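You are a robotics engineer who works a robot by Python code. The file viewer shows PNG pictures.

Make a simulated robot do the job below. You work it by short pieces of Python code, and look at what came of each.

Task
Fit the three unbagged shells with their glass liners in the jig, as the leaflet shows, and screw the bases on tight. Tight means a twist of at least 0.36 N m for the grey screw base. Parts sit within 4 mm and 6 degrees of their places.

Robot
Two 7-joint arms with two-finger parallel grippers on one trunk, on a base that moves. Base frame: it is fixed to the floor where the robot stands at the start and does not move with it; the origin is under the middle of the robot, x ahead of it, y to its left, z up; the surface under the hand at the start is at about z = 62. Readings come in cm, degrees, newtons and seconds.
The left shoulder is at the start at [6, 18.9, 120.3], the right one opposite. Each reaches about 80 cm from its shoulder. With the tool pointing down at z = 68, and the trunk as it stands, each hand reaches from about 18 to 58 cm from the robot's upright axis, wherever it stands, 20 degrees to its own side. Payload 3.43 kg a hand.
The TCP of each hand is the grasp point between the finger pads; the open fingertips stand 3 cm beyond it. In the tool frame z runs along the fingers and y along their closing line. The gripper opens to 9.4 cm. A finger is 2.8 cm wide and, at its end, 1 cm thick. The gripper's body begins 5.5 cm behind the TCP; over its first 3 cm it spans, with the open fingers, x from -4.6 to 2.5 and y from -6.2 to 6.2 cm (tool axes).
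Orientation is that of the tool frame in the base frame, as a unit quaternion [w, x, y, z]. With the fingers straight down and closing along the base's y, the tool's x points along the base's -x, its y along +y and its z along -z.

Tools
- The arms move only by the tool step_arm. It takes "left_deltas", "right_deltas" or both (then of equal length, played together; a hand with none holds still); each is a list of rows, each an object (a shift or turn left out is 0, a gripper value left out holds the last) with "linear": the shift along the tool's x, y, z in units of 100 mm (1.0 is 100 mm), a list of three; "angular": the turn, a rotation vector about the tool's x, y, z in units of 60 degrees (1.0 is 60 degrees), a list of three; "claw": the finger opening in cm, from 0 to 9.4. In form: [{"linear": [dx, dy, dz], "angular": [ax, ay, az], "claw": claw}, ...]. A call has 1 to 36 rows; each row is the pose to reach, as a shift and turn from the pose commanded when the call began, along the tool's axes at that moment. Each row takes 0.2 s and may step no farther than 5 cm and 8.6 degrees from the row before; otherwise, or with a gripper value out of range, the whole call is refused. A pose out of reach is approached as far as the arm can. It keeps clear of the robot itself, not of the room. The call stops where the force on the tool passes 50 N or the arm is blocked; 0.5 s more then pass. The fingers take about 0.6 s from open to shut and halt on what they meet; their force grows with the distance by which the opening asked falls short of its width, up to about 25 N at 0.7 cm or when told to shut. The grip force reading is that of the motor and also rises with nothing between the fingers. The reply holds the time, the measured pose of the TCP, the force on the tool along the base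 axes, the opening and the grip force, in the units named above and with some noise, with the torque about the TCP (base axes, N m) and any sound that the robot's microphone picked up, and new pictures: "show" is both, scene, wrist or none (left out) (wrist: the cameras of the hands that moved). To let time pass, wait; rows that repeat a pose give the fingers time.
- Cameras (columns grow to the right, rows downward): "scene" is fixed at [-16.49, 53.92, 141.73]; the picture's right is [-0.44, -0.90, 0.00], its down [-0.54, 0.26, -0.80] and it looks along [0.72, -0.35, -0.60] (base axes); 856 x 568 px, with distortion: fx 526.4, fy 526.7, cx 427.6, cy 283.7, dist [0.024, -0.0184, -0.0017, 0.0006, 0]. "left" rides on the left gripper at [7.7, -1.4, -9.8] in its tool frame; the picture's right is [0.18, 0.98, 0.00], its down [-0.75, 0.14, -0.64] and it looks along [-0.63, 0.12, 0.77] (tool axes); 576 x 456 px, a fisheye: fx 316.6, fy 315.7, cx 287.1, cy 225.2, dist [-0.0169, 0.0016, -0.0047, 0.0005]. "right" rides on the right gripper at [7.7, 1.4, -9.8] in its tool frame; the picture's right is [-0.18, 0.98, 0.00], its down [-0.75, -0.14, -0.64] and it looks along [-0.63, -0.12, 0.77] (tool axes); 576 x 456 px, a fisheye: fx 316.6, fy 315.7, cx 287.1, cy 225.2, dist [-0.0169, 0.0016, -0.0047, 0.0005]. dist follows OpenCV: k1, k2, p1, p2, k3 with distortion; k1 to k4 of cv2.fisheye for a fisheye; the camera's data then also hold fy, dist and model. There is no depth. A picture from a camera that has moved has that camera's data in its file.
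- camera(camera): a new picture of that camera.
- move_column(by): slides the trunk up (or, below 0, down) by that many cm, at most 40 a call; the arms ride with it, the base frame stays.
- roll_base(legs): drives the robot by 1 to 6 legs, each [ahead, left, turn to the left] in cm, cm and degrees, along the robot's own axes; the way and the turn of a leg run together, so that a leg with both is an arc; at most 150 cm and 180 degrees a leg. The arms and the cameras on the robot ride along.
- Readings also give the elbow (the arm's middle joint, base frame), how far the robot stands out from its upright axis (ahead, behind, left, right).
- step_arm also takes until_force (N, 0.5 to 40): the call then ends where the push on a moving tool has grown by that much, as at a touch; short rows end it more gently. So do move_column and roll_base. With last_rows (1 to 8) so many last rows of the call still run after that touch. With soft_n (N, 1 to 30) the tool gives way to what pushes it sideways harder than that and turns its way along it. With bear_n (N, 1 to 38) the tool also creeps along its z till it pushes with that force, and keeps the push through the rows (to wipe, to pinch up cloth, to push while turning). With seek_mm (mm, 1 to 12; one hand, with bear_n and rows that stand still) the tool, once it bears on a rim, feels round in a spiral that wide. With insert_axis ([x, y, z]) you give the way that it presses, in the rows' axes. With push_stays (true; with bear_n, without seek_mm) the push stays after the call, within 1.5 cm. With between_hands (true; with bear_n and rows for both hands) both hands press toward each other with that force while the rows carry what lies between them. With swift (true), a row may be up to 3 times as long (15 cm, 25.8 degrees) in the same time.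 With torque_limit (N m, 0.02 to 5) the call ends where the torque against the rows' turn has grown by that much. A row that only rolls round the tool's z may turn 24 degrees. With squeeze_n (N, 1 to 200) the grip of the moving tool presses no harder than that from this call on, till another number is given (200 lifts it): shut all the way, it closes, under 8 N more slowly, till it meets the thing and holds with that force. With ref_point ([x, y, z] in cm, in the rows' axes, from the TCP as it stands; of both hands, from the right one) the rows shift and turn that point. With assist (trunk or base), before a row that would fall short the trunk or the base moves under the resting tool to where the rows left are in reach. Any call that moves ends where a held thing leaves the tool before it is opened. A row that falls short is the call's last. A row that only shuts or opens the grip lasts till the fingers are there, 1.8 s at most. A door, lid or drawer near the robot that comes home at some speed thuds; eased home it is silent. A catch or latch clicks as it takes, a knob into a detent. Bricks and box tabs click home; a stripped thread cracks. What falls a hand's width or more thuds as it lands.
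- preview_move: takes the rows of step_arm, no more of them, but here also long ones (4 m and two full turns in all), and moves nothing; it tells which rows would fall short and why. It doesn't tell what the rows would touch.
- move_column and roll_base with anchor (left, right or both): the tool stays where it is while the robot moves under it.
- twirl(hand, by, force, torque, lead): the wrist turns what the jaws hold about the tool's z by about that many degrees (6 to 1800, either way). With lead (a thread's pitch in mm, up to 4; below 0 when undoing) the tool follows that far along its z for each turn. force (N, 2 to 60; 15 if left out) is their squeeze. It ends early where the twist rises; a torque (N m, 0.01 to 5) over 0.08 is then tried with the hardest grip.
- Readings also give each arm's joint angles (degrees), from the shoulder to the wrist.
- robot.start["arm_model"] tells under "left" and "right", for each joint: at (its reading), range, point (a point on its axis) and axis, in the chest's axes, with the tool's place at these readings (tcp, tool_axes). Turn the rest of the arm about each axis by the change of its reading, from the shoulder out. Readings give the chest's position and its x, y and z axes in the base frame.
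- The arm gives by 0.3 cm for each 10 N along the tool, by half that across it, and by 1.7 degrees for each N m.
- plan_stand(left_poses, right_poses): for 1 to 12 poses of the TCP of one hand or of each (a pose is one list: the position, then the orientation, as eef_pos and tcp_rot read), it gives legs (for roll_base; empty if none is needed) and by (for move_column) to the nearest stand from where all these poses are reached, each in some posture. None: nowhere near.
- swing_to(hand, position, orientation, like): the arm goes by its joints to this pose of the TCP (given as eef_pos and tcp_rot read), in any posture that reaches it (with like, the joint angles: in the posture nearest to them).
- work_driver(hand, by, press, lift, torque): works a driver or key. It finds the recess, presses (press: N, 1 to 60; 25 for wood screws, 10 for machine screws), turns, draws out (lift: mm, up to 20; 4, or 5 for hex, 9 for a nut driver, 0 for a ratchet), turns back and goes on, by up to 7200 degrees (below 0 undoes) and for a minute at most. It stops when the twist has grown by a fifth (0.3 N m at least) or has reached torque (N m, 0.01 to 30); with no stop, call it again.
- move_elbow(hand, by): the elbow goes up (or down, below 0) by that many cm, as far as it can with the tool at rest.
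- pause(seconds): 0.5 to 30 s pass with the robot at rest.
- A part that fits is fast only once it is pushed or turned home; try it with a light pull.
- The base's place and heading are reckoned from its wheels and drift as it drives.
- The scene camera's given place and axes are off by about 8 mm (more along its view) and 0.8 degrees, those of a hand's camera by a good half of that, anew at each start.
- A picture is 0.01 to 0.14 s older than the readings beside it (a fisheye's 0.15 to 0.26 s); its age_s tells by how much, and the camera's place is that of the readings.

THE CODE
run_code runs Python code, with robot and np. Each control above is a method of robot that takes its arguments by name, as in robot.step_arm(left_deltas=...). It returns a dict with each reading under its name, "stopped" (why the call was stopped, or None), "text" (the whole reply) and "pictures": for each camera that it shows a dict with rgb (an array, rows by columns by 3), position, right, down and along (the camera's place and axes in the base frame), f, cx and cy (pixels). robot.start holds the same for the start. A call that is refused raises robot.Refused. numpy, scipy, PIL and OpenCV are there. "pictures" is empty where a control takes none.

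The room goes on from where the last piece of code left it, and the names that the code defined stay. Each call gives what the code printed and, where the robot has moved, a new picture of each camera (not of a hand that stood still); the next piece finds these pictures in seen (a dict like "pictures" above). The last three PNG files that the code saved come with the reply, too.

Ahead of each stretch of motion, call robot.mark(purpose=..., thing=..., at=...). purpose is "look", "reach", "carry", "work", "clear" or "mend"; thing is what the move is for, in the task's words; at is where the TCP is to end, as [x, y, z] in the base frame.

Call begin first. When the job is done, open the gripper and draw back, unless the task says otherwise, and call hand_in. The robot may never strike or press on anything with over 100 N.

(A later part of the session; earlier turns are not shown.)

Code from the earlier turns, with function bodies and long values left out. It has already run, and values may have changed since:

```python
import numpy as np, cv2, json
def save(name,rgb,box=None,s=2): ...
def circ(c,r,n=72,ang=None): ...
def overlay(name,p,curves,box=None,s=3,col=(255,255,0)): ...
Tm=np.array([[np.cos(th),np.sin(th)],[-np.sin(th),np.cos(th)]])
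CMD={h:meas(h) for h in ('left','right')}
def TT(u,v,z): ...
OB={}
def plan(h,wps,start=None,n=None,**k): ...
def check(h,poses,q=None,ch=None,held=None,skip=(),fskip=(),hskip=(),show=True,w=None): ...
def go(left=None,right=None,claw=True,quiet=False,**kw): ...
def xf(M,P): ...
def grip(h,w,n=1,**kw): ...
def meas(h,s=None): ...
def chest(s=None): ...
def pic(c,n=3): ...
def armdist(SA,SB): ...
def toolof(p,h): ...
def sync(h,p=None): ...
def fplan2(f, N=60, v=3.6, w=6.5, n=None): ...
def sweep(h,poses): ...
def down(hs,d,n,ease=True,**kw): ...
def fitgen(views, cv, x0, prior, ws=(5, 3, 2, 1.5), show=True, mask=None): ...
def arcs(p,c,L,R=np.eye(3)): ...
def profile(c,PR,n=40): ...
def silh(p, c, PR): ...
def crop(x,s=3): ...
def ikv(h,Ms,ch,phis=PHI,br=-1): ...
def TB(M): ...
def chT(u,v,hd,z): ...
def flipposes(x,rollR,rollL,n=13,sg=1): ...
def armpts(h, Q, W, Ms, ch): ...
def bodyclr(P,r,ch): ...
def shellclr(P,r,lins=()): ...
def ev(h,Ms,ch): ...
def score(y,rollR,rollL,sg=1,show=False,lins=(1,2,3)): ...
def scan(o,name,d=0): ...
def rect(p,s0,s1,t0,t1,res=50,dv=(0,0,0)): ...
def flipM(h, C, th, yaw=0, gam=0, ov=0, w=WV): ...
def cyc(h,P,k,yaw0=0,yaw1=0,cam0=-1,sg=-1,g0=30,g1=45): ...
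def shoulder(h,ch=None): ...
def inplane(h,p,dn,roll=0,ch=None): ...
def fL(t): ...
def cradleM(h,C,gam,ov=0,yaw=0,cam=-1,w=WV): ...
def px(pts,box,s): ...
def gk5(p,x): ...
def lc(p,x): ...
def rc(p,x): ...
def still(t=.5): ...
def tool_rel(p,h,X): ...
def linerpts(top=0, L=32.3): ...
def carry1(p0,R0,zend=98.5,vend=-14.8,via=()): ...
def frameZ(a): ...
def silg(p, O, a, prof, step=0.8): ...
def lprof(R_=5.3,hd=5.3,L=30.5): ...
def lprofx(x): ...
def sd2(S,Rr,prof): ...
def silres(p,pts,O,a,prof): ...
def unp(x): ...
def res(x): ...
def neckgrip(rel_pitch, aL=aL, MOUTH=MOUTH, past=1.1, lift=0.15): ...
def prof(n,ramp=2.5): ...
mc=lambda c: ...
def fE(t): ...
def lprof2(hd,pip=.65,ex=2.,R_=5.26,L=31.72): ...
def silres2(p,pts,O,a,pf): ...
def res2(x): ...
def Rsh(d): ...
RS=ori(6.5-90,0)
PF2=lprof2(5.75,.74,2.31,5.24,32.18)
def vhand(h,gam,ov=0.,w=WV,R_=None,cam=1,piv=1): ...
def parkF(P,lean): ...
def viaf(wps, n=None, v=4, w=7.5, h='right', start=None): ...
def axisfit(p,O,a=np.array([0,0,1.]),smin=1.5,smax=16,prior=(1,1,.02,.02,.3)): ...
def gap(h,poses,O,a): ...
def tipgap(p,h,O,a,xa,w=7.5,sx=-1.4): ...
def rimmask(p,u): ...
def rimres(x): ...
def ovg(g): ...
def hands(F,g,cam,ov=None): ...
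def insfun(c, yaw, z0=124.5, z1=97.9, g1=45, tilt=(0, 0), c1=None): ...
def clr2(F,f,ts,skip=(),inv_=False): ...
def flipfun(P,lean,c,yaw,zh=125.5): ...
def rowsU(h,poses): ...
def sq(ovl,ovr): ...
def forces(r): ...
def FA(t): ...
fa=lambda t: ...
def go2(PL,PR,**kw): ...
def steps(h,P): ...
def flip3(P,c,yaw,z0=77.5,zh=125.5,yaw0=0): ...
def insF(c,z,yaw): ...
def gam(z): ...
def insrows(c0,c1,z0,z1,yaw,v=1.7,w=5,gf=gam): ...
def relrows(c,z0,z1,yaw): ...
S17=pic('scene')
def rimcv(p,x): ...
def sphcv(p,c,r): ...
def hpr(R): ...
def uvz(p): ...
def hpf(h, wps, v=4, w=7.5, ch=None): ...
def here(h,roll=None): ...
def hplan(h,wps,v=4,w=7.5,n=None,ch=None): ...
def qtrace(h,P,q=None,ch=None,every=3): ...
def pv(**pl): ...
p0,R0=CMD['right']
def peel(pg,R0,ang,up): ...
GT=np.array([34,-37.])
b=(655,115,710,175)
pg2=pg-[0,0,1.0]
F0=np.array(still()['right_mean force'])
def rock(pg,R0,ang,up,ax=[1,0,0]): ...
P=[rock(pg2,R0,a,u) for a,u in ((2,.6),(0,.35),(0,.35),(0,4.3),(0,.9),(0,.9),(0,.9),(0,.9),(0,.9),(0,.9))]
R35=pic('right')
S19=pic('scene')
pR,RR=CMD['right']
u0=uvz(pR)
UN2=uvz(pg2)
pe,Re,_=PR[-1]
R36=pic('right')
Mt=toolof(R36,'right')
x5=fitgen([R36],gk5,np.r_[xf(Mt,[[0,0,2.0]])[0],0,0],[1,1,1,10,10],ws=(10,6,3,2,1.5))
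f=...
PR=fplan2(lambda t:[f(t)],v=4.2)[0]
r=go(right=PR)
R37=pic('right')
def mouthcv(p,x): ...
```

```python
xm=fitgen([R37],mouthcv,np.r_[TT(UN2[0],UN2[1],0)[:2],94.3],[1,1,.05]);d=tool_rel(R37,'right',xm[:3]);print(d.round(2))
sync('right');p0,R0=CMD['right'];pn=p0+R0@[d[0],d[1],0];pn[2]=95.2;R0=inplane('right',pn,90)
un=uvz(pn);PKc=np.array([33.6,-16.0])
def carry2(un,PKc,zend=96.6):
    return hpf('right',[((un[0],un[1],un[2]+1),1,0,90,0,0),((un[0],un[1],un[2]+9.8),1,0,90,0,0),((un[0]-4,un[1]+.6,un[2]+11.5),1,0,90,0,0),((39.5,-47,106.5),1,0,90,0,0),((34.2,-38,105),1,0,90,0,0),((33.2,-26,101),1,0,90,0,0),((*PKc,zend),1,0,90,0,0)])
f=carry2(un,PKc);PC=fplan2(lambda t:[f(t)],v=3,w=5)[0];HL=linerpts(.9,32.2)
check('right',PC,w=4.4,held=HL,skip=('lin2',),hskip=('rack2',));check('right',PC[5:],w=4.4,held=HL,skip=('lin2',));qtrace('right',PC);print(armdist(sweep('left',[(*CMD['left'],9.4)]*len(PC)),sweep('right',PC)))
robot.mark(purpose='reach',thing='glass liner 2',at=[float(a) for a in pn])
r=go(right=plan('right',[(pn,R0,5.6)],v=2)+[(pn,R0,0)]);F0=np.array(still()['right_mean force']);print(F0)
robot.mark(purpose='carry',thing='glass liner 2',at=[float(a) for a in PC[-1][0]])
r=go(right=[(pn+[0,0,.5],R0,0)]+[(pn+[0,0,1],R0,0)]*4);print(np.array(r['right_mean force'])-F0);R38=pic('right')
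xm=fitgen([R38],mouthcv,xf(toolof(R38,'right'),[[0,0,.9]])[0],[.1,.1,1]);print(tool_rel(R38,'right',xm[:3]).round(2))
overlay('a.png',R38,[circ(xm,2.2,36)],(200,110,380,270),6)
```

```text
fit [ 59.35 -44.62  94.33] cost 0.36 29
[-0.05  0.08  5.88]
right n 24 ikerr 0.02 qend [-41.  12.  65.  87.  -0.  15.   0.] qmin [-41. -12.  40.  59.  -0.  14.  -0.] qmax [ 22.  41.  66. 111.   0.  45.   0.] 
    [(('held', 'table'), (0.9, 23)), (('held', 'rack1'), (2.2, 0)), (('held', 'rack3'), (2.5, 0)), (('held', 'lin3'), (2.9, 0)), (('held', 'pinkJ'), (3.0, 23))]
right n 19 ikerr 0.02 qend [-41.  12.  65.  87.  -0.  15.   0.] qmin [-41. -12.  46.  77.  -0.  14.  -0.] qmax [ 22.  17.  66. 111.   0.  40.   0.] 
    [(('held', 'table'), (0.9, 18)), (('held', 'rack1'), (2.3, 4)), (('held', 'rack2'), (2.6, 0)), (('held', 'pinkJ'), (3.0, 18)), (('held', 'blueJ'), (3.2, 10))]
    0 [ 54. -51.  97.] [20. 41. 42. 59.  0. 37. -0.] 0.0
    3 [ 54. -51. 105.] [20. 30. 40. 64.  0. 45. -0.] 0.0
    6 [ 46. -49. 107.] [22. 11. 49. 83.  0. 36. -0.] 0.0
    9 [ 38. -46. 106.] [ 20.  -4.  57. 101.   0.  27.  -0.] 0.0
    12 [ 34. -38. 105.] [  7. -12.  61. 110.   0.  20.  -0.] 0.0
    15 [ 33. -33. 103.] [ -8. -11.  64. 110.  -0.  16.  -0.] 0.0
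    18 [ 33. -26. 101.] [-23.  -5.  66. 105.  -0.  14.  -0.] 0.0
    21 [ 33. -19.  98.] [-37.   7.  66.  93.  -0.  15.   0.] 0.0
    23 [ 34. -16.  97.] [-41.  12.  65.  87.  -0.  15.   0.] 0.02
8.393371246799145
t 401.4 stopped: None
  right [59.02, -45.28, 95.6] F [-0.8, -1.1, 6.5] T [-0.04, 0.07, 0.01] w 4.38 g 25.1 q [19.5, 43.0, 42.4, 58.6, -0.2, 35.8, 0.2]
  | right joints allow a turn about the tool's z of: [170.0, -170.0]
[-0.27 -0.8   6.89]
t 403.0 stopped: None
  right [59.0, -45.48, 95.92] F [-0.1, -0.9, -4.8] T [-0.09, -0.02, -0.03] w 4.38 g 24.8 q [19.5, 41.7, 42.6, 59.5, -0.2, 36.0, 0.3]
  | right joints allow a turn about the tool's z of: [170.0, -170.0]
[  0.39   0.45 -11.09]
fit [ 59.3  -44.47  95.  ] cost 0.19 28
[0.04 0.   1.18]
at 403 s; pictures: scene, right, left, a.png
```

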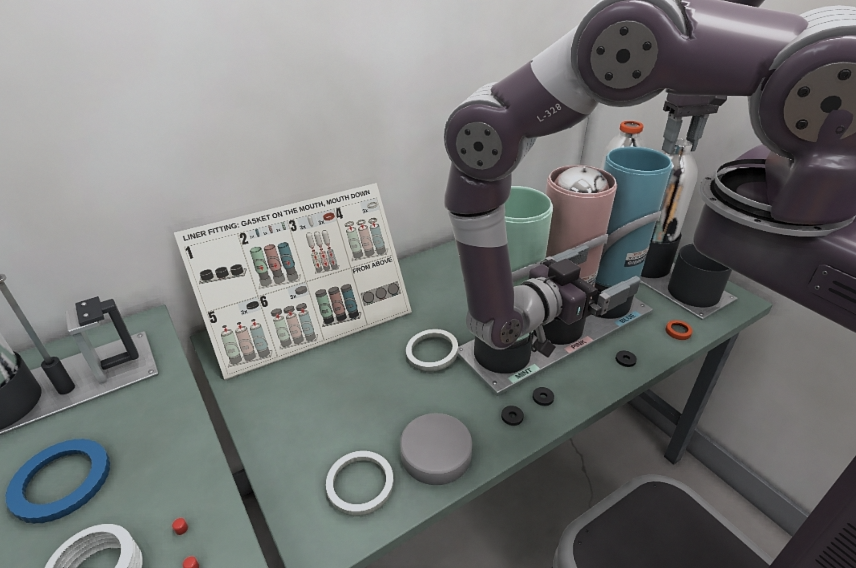

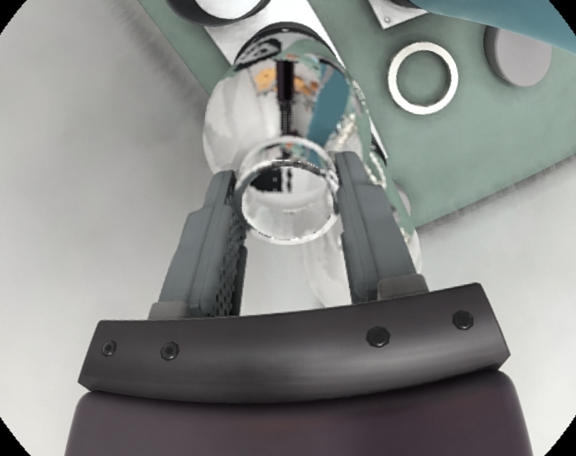

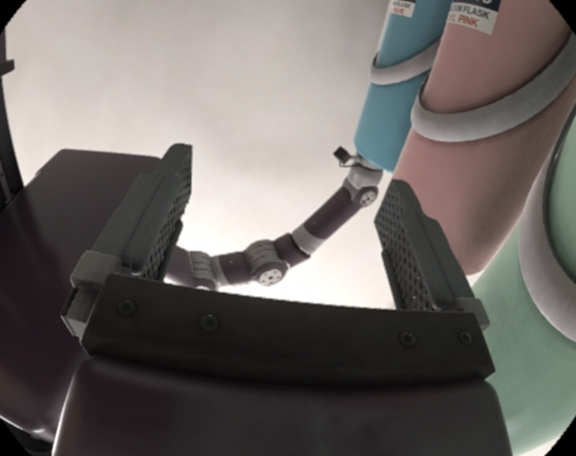

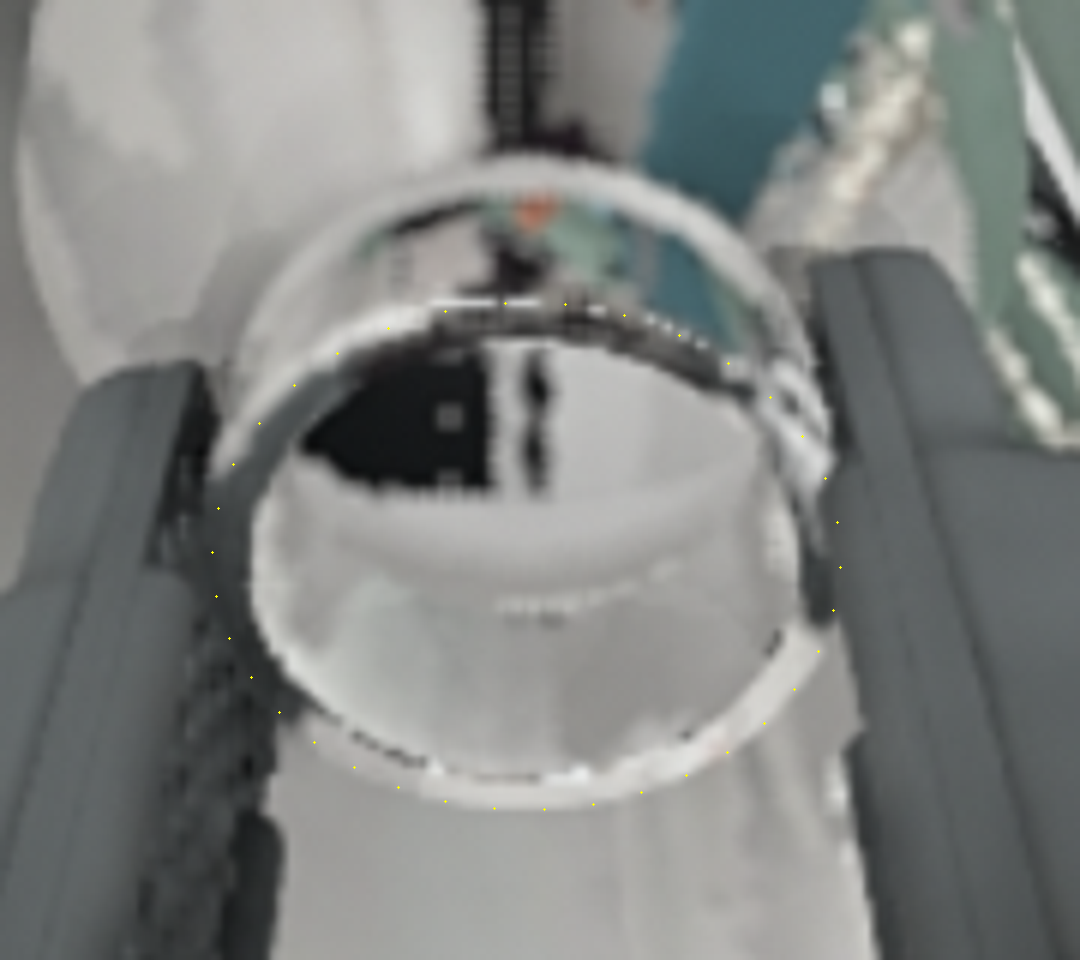

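```python
r=still(2);print(r['right_mean force'],r['right_width']);R39=pic('right')
def mouthz(p,z0=1.1):
    xm=fitgen([p],mouthcv,xf(toolof(p,'right'),[[0,0,z0]])[0],[.1,.1,1],show=False);return tool_rel(p,'right',xm[:3]).round(2)
print(mouthz(R38),mouthz(R39))
def shift(a,b,box):
    g=lambda p:cv2.cvtColor(p['rgb'][box[1]:box[3],box[0]:box[2]],cv2.COLOR_RGB2GRAY).astype(np.float32)
    return np.round(cv2.phaseCorrelate(g(a),g(b))[0],2)
print(shift(R38,R39,(255,215,320,260)))
```

```text
[0.13, -0.09, -4.25] 4.38
[0.04 0.   1.18] [0.03 0.   1.2 ]
[-0.24  0.46]
at 405 s; pictures: scene
```

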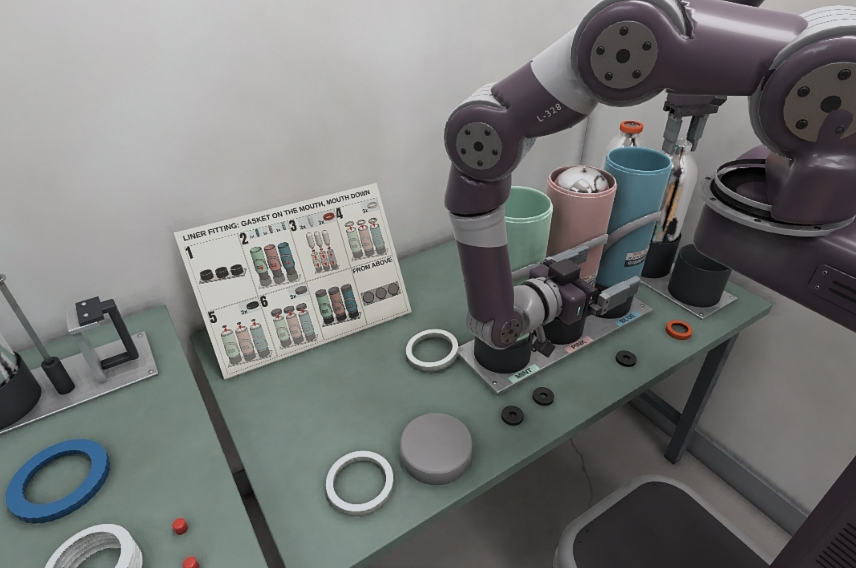

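```python
f=carry2(un,PKc,96.2);PC=fplan2(lambda t:[f(t)],v=2.7,w=4.5)[0];print(len(PC),steps('right',PC))
r=go(right=PC);R40=pic('right');print(mouthz(R40),chest()[0])
```

```text
26 (np.float64(4.5), np.float64(2.7))
t 410.8 stopped: None
  right [35.32, -12.48, 96.04] F [0.1, -0.1, -4.2] T [0.01, -0.02, 0.01] w 4.38 g 25.0 q [-40.8, 16.6, 61.0, 90.2, -0.1, 12.0, 0.0]
  | right joints allow a turn about the tool's z of: [170.0, -170.0]
[ 0.11 -0.02  1.09] [  6.73552995 -15.96049542 127.09      ]
at 411 s; pictures: scene, right, left
```

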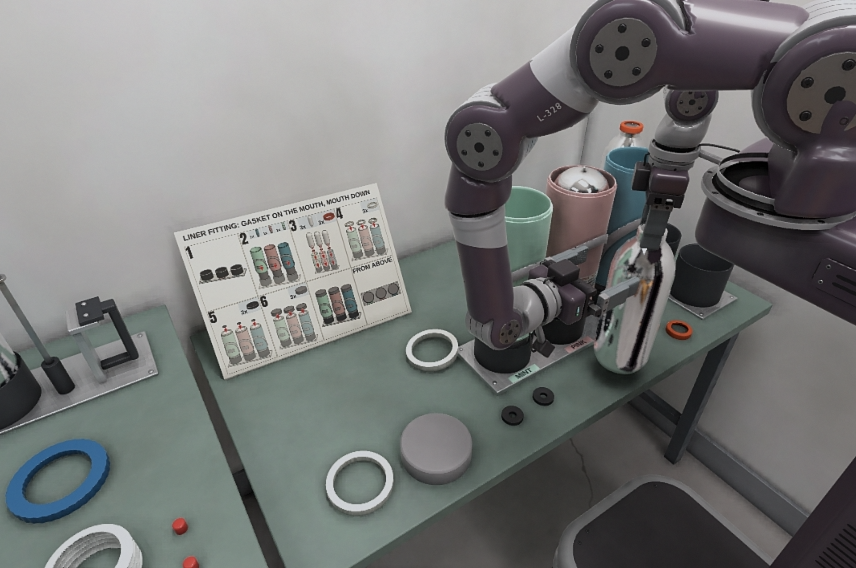

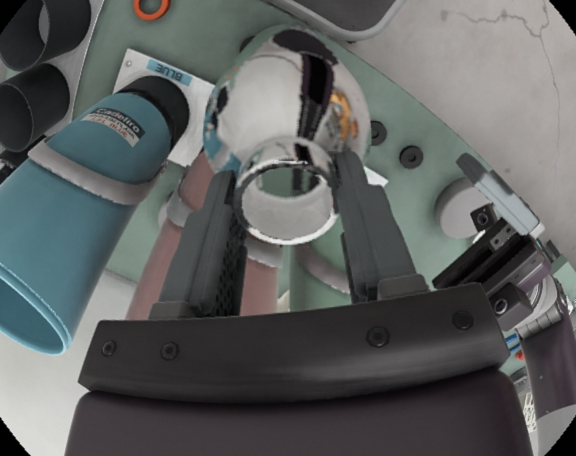

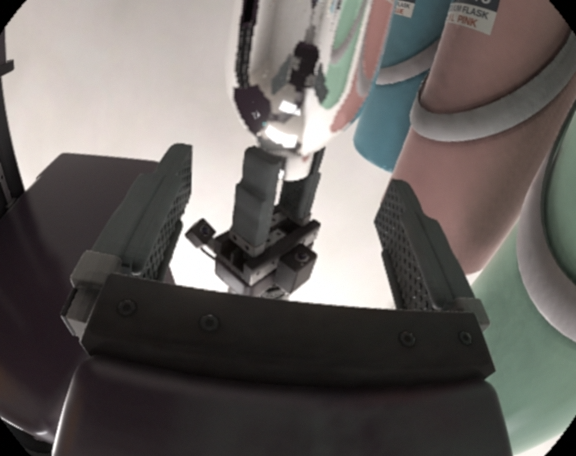

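```python
sync('right')
r=down(['right'],1.5,8,ease=False,until_force=2.0,claw=False);r=still();print(r['right_mean force'],meas('right')[0])
R41=pic('right');L17_=pic('left');S20=pic('scene');print(mouthz(R41))
def linfit(views,M0,smin=0,smax=33,prior=(.5,.5,.02,.02,.3),mask=None):
    # M0: mouth centre guess; upright liner; returns mouth, axis
    def cv(p,x):
        a=np.array([x[2],x[3],1.]);a/=np.linalg.norm(a);m=(PF2[:,0]>smin)&(PF2[:,0]<smax);X,T=silg(p,M0+[x[0],x[1],x[4]]-a*32.18,a,PF2[m],.5);k=np.abs(T).sum(1)>0;return X[k],T[k]
    x=fitgen(views,cv,np.zeros(5),prior,ws=(5,3,2,1.5),mask=mask);a=np.array([x[2],x[3],1.]);return M0+[x[0],x[1],x[4]],a/np.linalg.norm(a),(lambda p:cv(p,x)[0])
M0=xf(toolof(R41,'right'),[mouthz(R41)])[0];print(uvz(M0))
Ml,al,cvl=linfit([L17_],M0,smax=30);print(uvz(Ml),np.degrees(Tm@al[:2]).round(1),tool_rel(L17_,'left',Ml).round(2));overlay('a.png',L17_,[cvl(L17_)],(180,0,440,220),5)
Ms,as_,cvs=linfit([S20],M0,smax=30);print(uvz(Ms),np.degrees(Tm@as_[:2]).round(1));overlay('b.png',S20,[cvs(S20)],(560,200,720,390),5)
Mr,ar,cvr=linfit([R41],M0,smax=30,prior=(.05,.05,.03,.03,.05));print(uvz(Mr),np.degrees(Tm@ar[:2]).round(1));overlay('c.png',R41,[cvr(R41)],(180,0,400,250),4)
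```

```text
t 413.3 stopped: stopped in row 8 (right hand): the force on the tool changed by as much as was asked; the commanded pose now lies on the row's line, as far along as the tool got
  right [35.42, -12.52, 94.85] F [-0.4, 0.3, -4.9] T [0.03, 0.0, 0.04] w 4.38 g 24.8 q [-40.8, 19.4, 61.5, 88.2, -0.4, 10.9, 0.3]
  | right joints allow a turn about the tool's z of: [170.0, -170.0]
  | stopped in row 8 (right hand): the force on the tool changed by as much as was asked; the commanded pose now lies on the row's line, as far along as the tool got
[-0.16, 0.09, -4.05] [ 35.16632525 -12.14048517  94.82      ]
[ 0.07 -0.01  1.15]
[ 33.56 -16.1   93.75]
fit [-0.   -0.54  0.02  0.02  0.22] cost 0.48 28
[ 33.49 -16.64  93.97] [1. 1.] [-2.96  0.38 12.53]
fit [ 0.32 -0.65  0.02  0.    0.31] cost 0.45 100
[ 33.81 -16.78  94.07] [1.  0.1]
Traceback (most recent call last):
  File "code275", line 12, in <module>
    Mr,ar,cvr=linfit([R41],M0,smax=30,prior=(.05,.05,.03,.03,.05));print(uvz(Mr),np.degrees(Tm@ar[:2]).round(1));overlay('c.png',R41,[cvr(R41)],(180,0,400,250),4)
              ~~~~~~^^^^^^^^^^^^^^^^^^^^^^^^^^^^^^^^^^^^^^^^^^^^^^
  File "code275", line 8, in linfit
    x=fitgen(views,cv,np.zeros(5),prior,ws=(5,3,2,1.5),mask=mask);a=np.array([x[2],x[3],1.]);return M0+[x[0],x[1],x[4]],a/np.linalg.norm(a),(lambda p:cv(p,x)[0])
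  File "code141", line 16, in fitgen
    s=least_squares(res,x);x=s.x
  File "code141", line 14, in res
    e=(((proj(p,cv(p,x)[0])-u)*n).sum(1)-par['eb']*sg_)[ok];r.append(np.sign(e)*np.sqrt(np.log1p((e/0.7)**2)))
         ~~~~~~~~~~~~~~~~~~^~
ValueError: operands could not be broadcast together with shapes (92,2) (90,2)
at 414 s; pictures: scene, right, a.png, b.png
```

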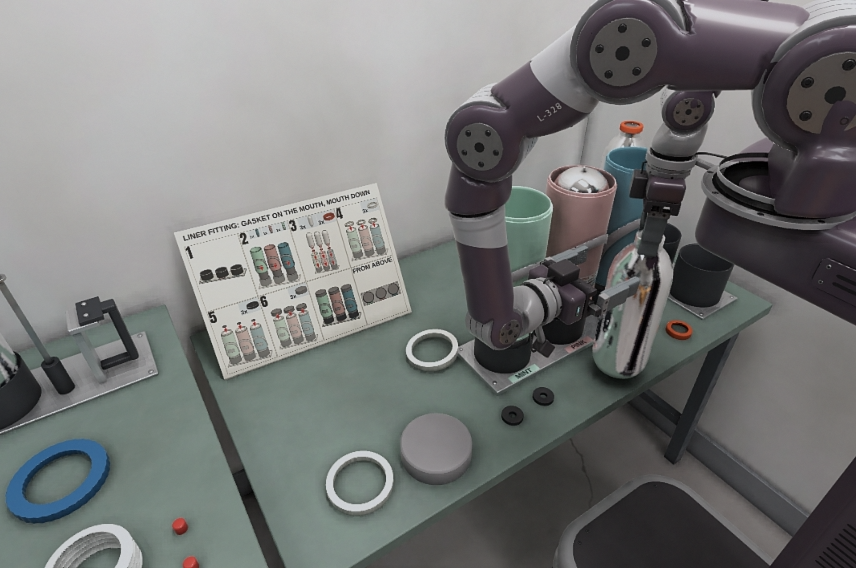

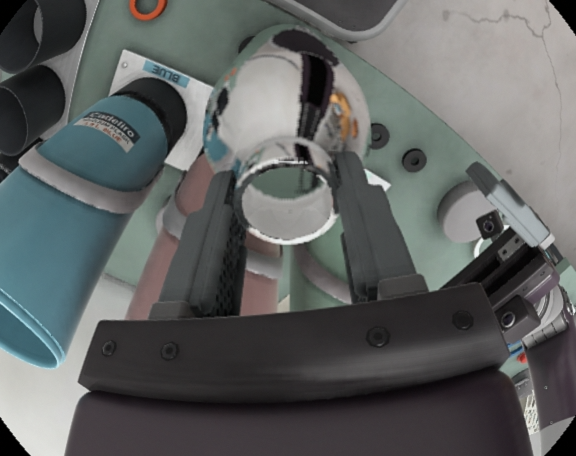

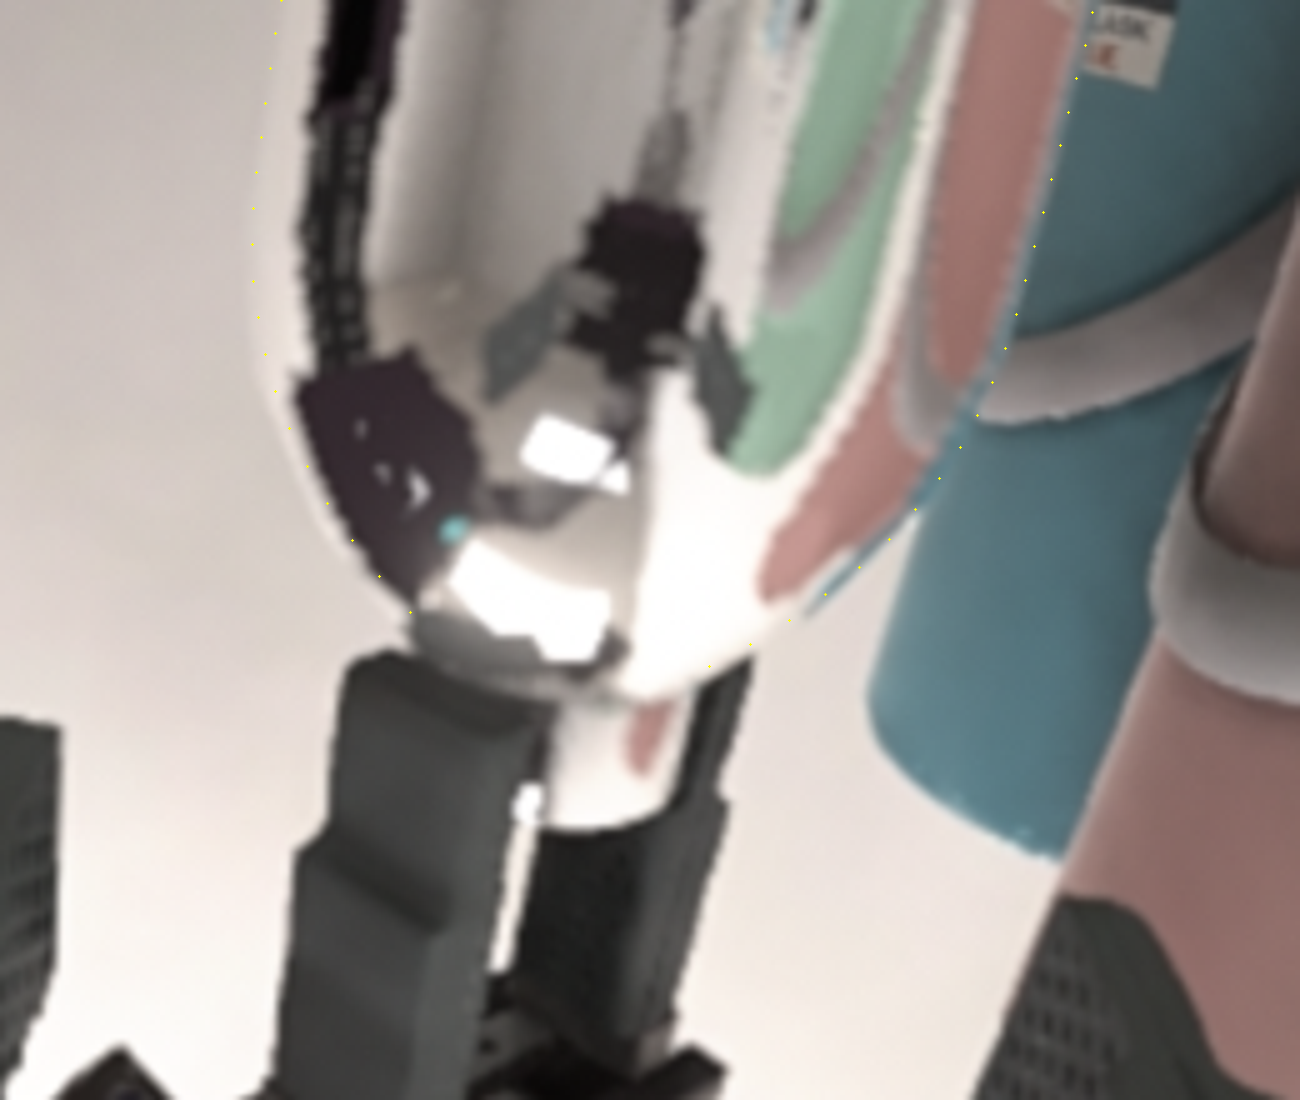

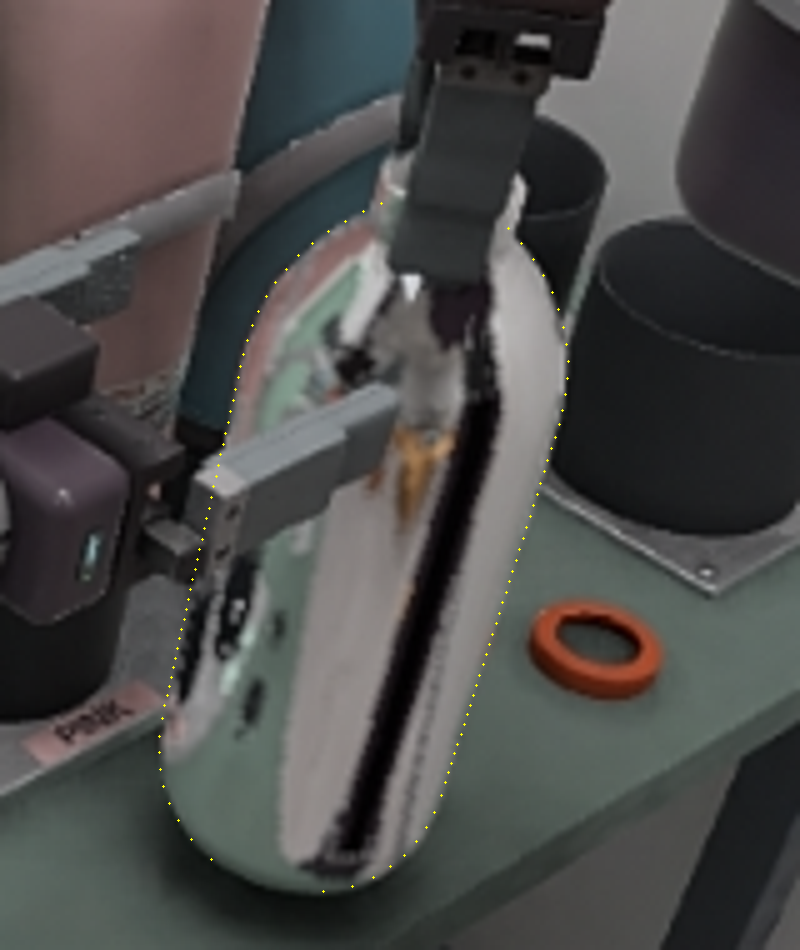

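```python
sync('left');pl0,Rl0=CMD['left'];print(uvz(pl0),hpr(Rl0))
d=tool_rel(L17_,'left',Ml);pS=pl0+Rl0@[0,d[1]-.08,d[2]-.25-1.3];pS[2]=90.05;print(uvz(pS))
PL=plan('left',[(pS-RS[:,2]*5,RS,9.4),(pS,RS,9.4)],v=2.6);print(gap('left',PL,Ml-al*32.18+al*PF2[0,0]*0,al))
pr,Rr=CMD['right'];PRr=[(pr-[0,0,.22*min(1,(i+1)/3)],Rr,0) for i in range(len(PL))]
robot.mark(purpose='reach',thing='glass liner 2',at=[float(a) for a in pS])
r=go(left=PL,right=PRr,claw=('left',));r=still();forces(r);L18_=pic('left')
Ml2,al2,cvl=linfit([L18_],Ml,smax=28);print(tool_rel(L18_,'left',Ml2).round(2));overlay('a.png',L18_,[cvl(L18_)],(120,0,480,300),4)
```

```text
[33.08 -4.1  90.97] [-83.4375882    0.10881808   0.12004376]
[ 33.39 -15.08  90.05]
[5.4 4.1 2.4 1.  0.2 0.1 0.1]
t 416.3 stopped: None
  left [34.88, -11.72, 90.03] F [1.1, 0.2, -0.3] T [0.03, 0.0, -0.01] w 9.35 g 0.1 q [8.2, 85.3, 37.0, 75.1, -97.6, -87.5, -17.5]
  right [35.37, -12.56, 94.82] F [-0.6, 0.2, 4.7] T [0.35, 0.29, -0.02] w 4.36 g 24.3 q [-40.7, 19.5, 61.4, 88.1, 0.5, 10.9, -0.7]
  | left joints allow a turn about the tool's z of: [170.0, -190.0]
  | right joints allow a turn about the tool's z of: [170.0, -170.0]
left F uvz [-0.2 -0.1  0.3] T [ 0.    0.01 -0.03] w 9.35 g 0.0 dev [-0.19 -0.06 -0.02]
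right F uvz [0.  0.  2.5] T [ 0.28  0.21 -0.03] w 4.36 g 22.7 dev [-0.05 -0.04  0.19]
fit [0.13 0.14 0.01 0.01 0.07] cost 0.24 24
[-3.91  0.35  1.31]
at 417 s; pictures: scene, left, a.png
```

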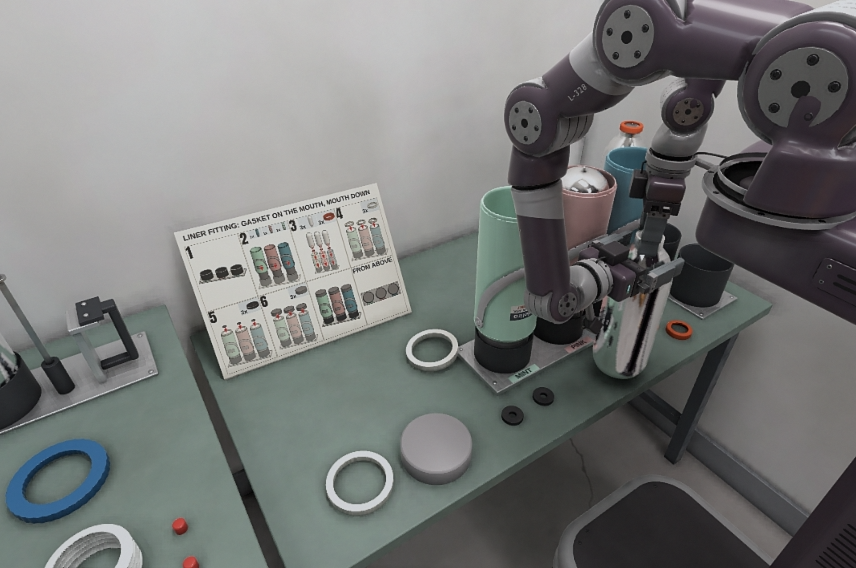

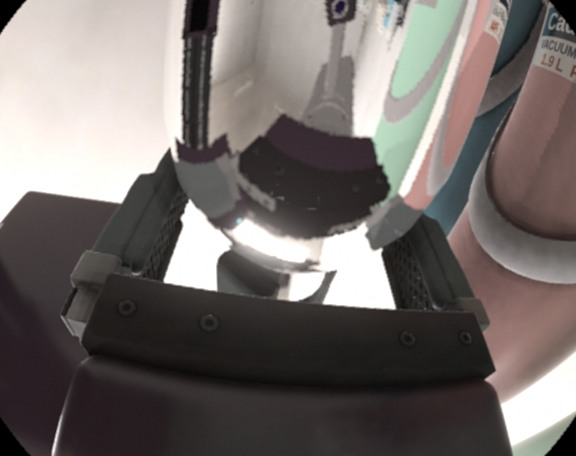

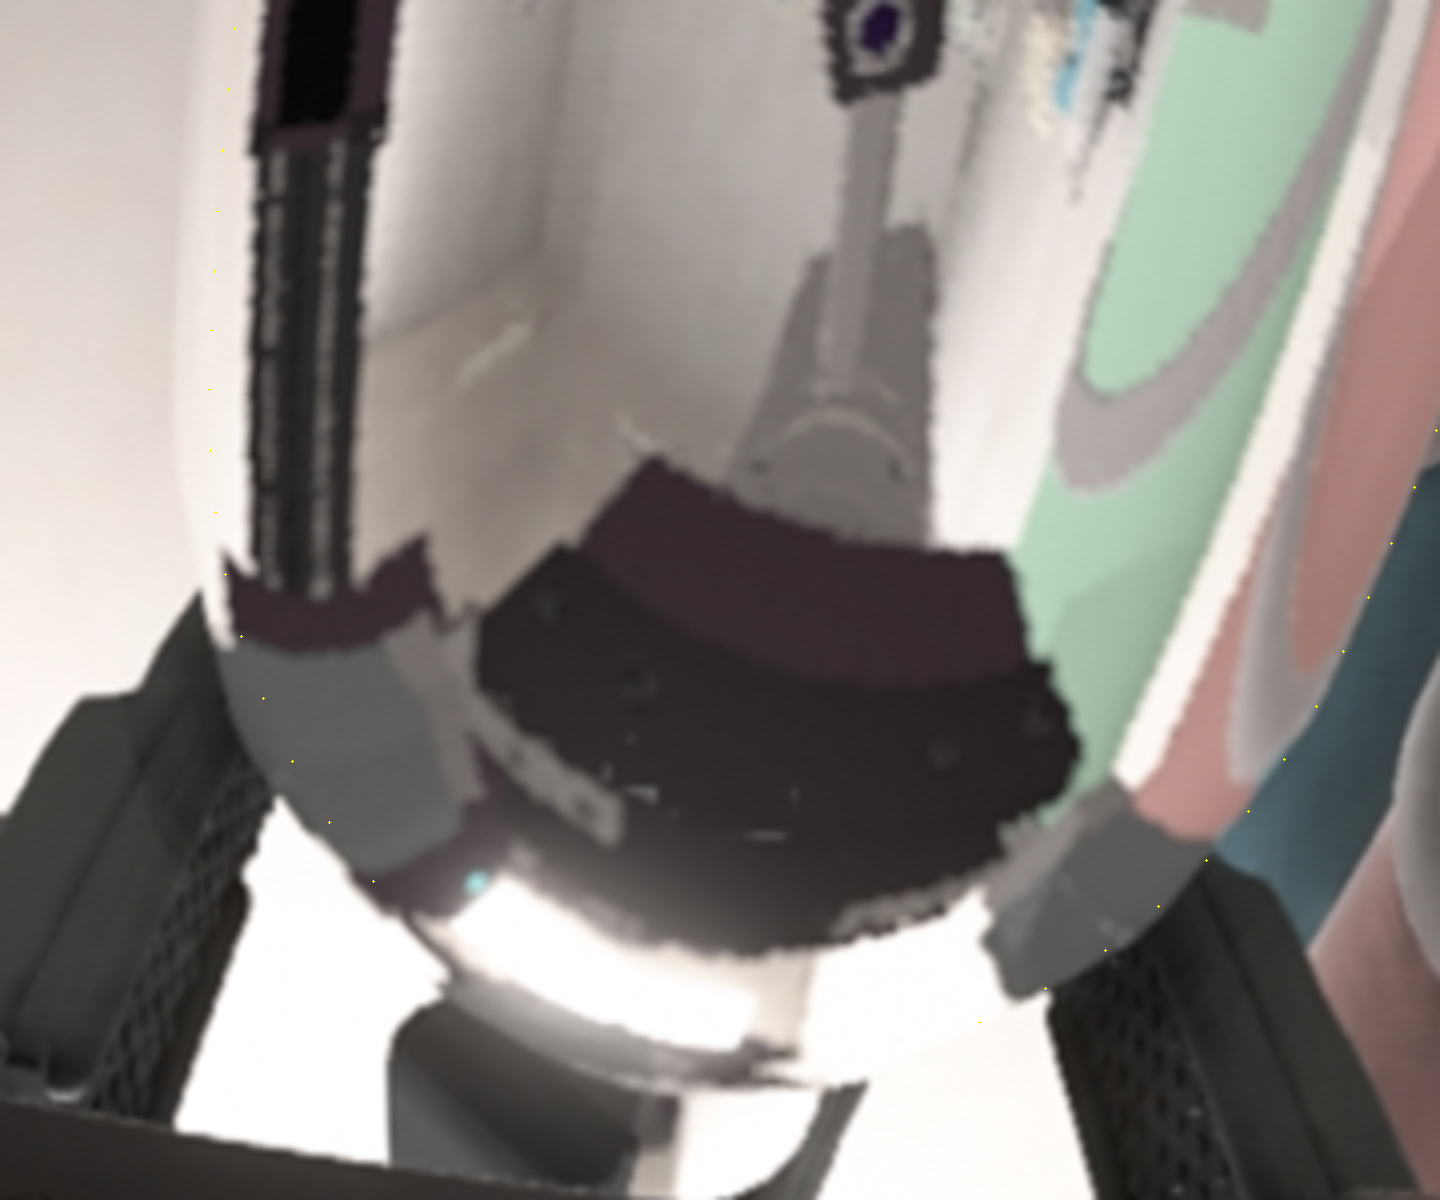

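```python
r=grip('left',0);r=still();forces(r)
pr,Rr=CMD['right'];robot.mark(purpose='clear',thing='glass liner 2',at=[float(a) for a in pr+[0,0,4]])
r=go(right=[(pr+[0,0,.2],Rr,5.4),(pr+[0,0,.5],Rr,5.6)]);r=still();forces(r);R42=pic('right')
xm=fitgen([R42],mouthcv,xf(toolof(R42,'right'),[[0,0,1.5]])[0],[.5,.5,.1]);print(uvz(xm),tool_rel(R42,'right',xm).round(2));overlay('a.png',R42,[circ(xm,2.2,36)],(200,110,380,270),6)
```

```text
t 417.8 stopped: None
  left [34.9, -11.65, 90.41] F [-0.8, 1.8, 8.7] T [-0.07, 0.05, 0.12] w 8.54 g 23.7 q [8.1, 85.1, 37.0, 75.3, -97.7, -87.8, -17.4]
  | left joints allow a turn about the tool's z of: [170.0, -190.0]
left F uvz [-1.3  0.9  9.4] T [-0.09  0.02  0.1 ] w 8.51 g 23.5 dev [-0.19 -0.    0.37]
right F uvz [ 0.6 -0.4  2.7] T [-0.43 -0.3  -0.09] w 4.4 g 25.2 dev [-0.08 -0.05  0.19]
t 419.1 stopped: None
  right [35.24, -12.48, 95.07] F [0.3, 0.0, -0.2] T [0.01, 0.01, 0.0] w 5.59 g 0.0 q [-41.1, 18.9, 61.3, 88.6, -1.9, 11.0, 2.2]
  | right joints allow a turn about the tool's z of: [170.0, -170.0]
left F uvz [-0.2  0.3 11. ] T [-0.09  0.08 -0.03] w 8.5 g 23.2 dev [-0.15 -0.02  0.37]
right F uvz [-0.2  0.4  0.2] T [0.   0.01 0.02] w 5.59 g 0.1 dev [-0.17  0.06 -0.06]
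fit [ 35.24 -12.22  93.74] cost 0.32 31
[ 33.63 -16.13  93.74] [-0.   -0.13  1.41]
at 420 s; pictures: scene, right, left, a.png
```

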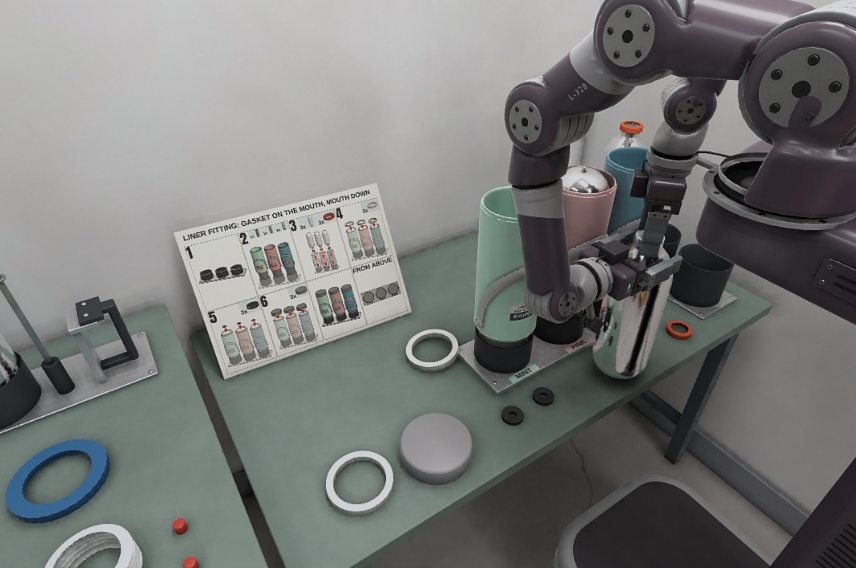

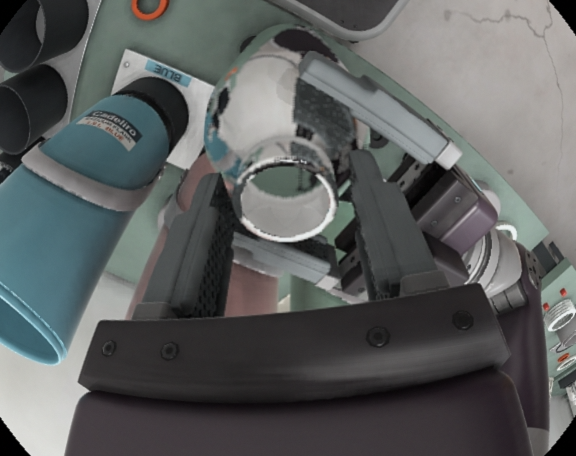

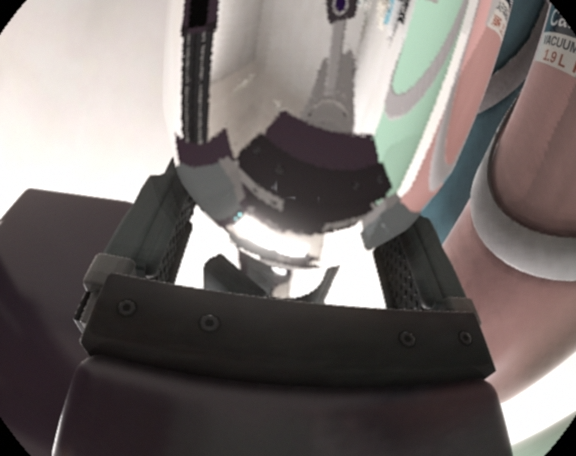

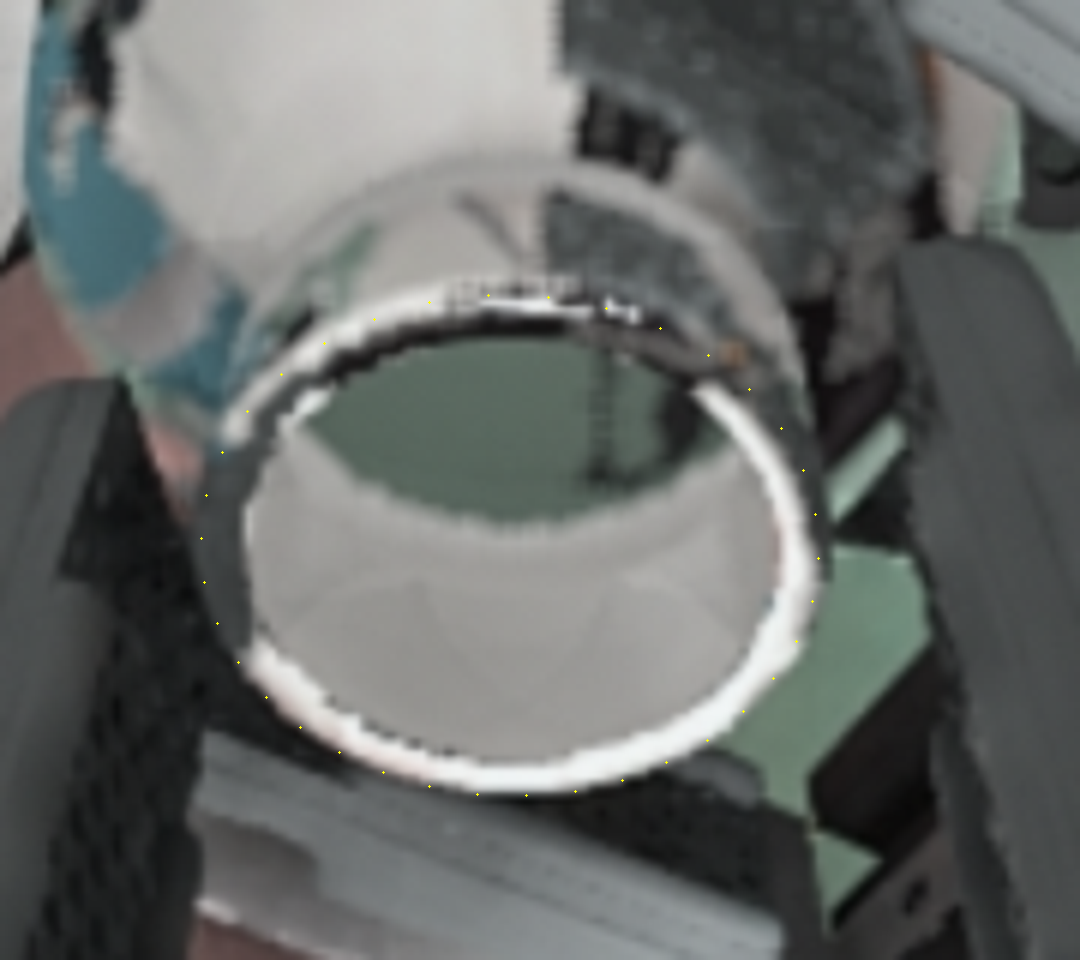

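```python
MO=xm.copy();UM=uvz(MO);OB.pop('lin2',None);OB['linP']=[(MO[0],MO[1],5.3,62,87),(MO[0],MO[1],4.4,86,90.5),(MO[0],MO[1],2.3,89,94.0)]
pe2=pe.copy();u0=uvz(CMD['right'][0])
f=hpf('right',[(u0,1,0,90,0,5.6),((u0[0],u0[1]-.3,98),1,0,90,0,6),((33.6,-23,99.5),1,0,90,0,6.4),((33.8,-33,90),1,0,90,0,6.5),((*GT,74),1,0,90,0,6.5),((*GT,65.6),1,0,90,0,6.5)])
PR=fplan2(lambda t:[f(t)],v=4.2,w=7)[0];check('right',PR);print(steps('right',PR),armdist(sweep('left',[(*CMD['left'],8.5)]*len(PR)),sweep('right',PR)))
robot.mark(purpose='reach',thing='orange gasket of glass liner 2',at=[float(a) for a in PR[-1][0]-[0,0,.5]])
r=go(right=PR);R43=pic('right')
Mt=toolof(R43,'right');x5=fitgen([R43],gk5,np.r_[xf(Mt,[[0,0,2.4]])[0],0,0],[1,1,1,10,10],ws=(10,6,3,2,1.5));print(tool_rel(R43,'right',x5[:3]).round(2),x5[3:].round(1))
```

```text
right n 14 ikerr 0.02 qend [ 4. 86. 60. 38. -1. -4.  1.] qmin [-40.   5.  60.  38.  -1.  -8.  -1.] qmax [  4.  86.  74. 102.   1.  14.   1.] 
    [(('fing', 'table'), (-0.0, 13)), (('fing', 'linP'), (0.5, 0)), (('body', 'rack1'), (3.3, 13)), (('body', 'blueJ'), (3.5, 8)), (('arm', 'blueJ'), (4.7, 13))]
(np.float64(6.9), np.float64(4.1)) 2.2101454035761794
t 422.9 stopped: None
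  right [37.8, -33.39, 65.55] F [-0.4, -0.5, 0.0] T [0.02, -0.03, 0.02] w 6.4 g 0.1 q [3.5, 69.2, 72.0, 43.8, -1.7, -5.0, 1.8]
  | right joints allow a turn about the tool's z of: [330.0, -330.0]
fit [ 37.68 -32.9   62.85   1.38   0.24] cost 0.12 63
[0.2  0.13 2.9 ] [1.4 0.2]
at 423 s; pictures: scene, right, left
```

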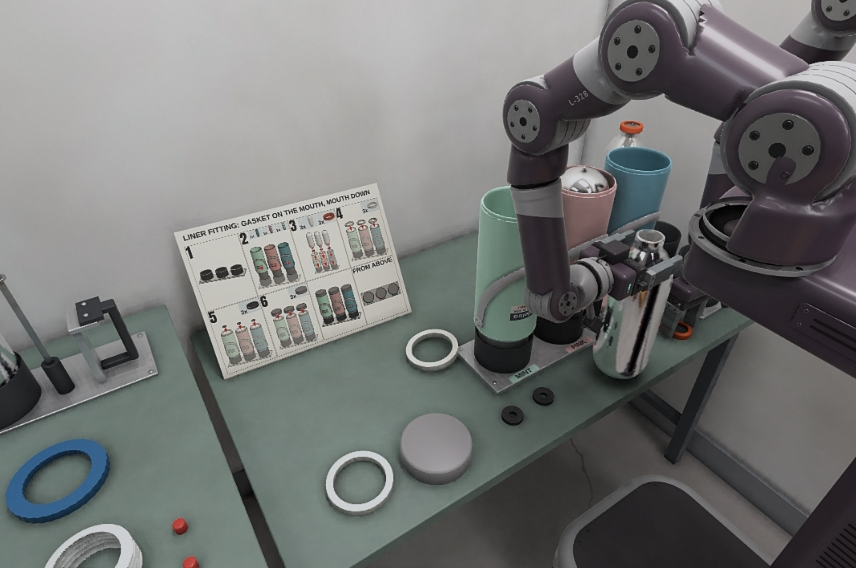

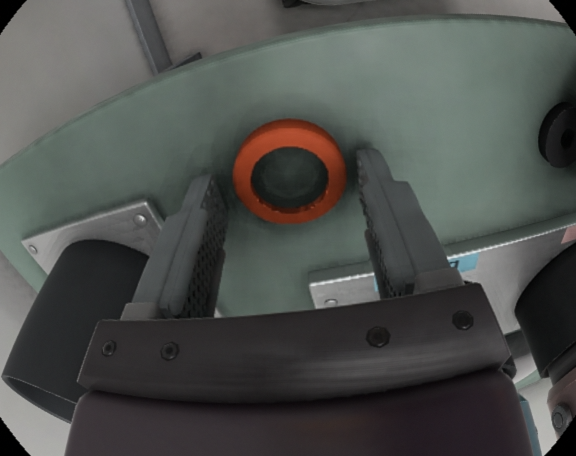

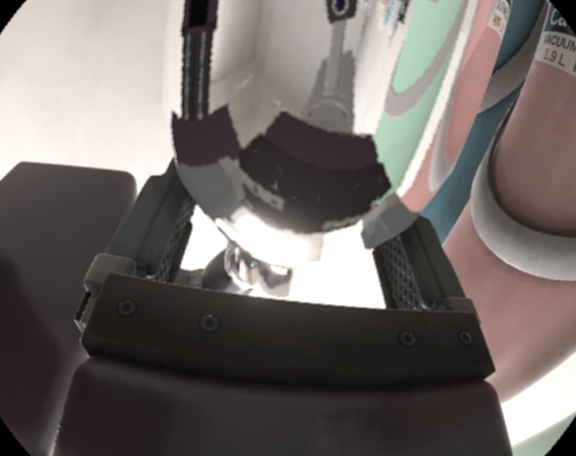

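```python
pr,Rr=CMD['right'];off=Rr@[.12,.1,0]
r=go(right=[(pr+off*min(1,(i+1)/2)-[0,0,.16*(i+1)],Rr,6.4) for i in range(6)],until_force=2.5,claw=False)
r=grip('right',0);R44=pic('right')
def gasket_in(p,z0=2.0):
    global Mt
    Mt=toolof(p,'right');x5=fitgen([p],gk5,np.r_[xf(Mt,[[0,0,z0]])[0],0,0],[1,1,1,10,10],ws=(10,6,3,2,1.5),show=False);return tool_rel(p,'right',x5[:3]).round(2),x5[3:].round(1)
print(gasket_in(R44));forces(still())
```

```text
t 424.6 stopped: stopped in row 6 (right hand): the force on the tool changed by as much as was asked; the commanded pose now lies on the row's line, as far along as the tool got
  right [37.7, -33.22, 65.05] F [1.5, -0.1, 1.6] T [-0.06, 0.04, -0.01] w 6.39 g 0.2 q [3.1, 70.7, 71.3, 43.0, -1.5, -5.1, 2.0]
  | right joints allow a turn about the tool's z of: [330.0, -330.0]
  | stopped in row 6 (right hand): the force on the tool changed by as much as was asked; the commanded pose now lies on the row's line, as far along as the tool got
t 425.8 stopped: None
  right [37.54, -33.24, 65.04] F [-0.5, 0.5, 0.5] T [0.0, 0.0, -0.01] w 4.98 g 24.7 q [2.9, 70.8, 71.3, 42.9, 0.1, -5.0, 0.6]
  | right joints allow a turn about the tool's z of: [330.0, -330.0]
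(array([ 0.07, -0.03,  2.04]), array([1.2, 0.9]))
left F uvz [ 0.1 -0.2  7.8] T [-0.07  0.07 -0.02] w 8.25 g 23.5 dev [-0.04 -0.05  0.61]
right F uvz [-0.3 -0.3  1.2] T [ 0.03 -0.02  0.01] w 4.98 g 24.7 dev [-0.16 -0.   -0.02]
at 426 s; pictures: scene, right, left
```

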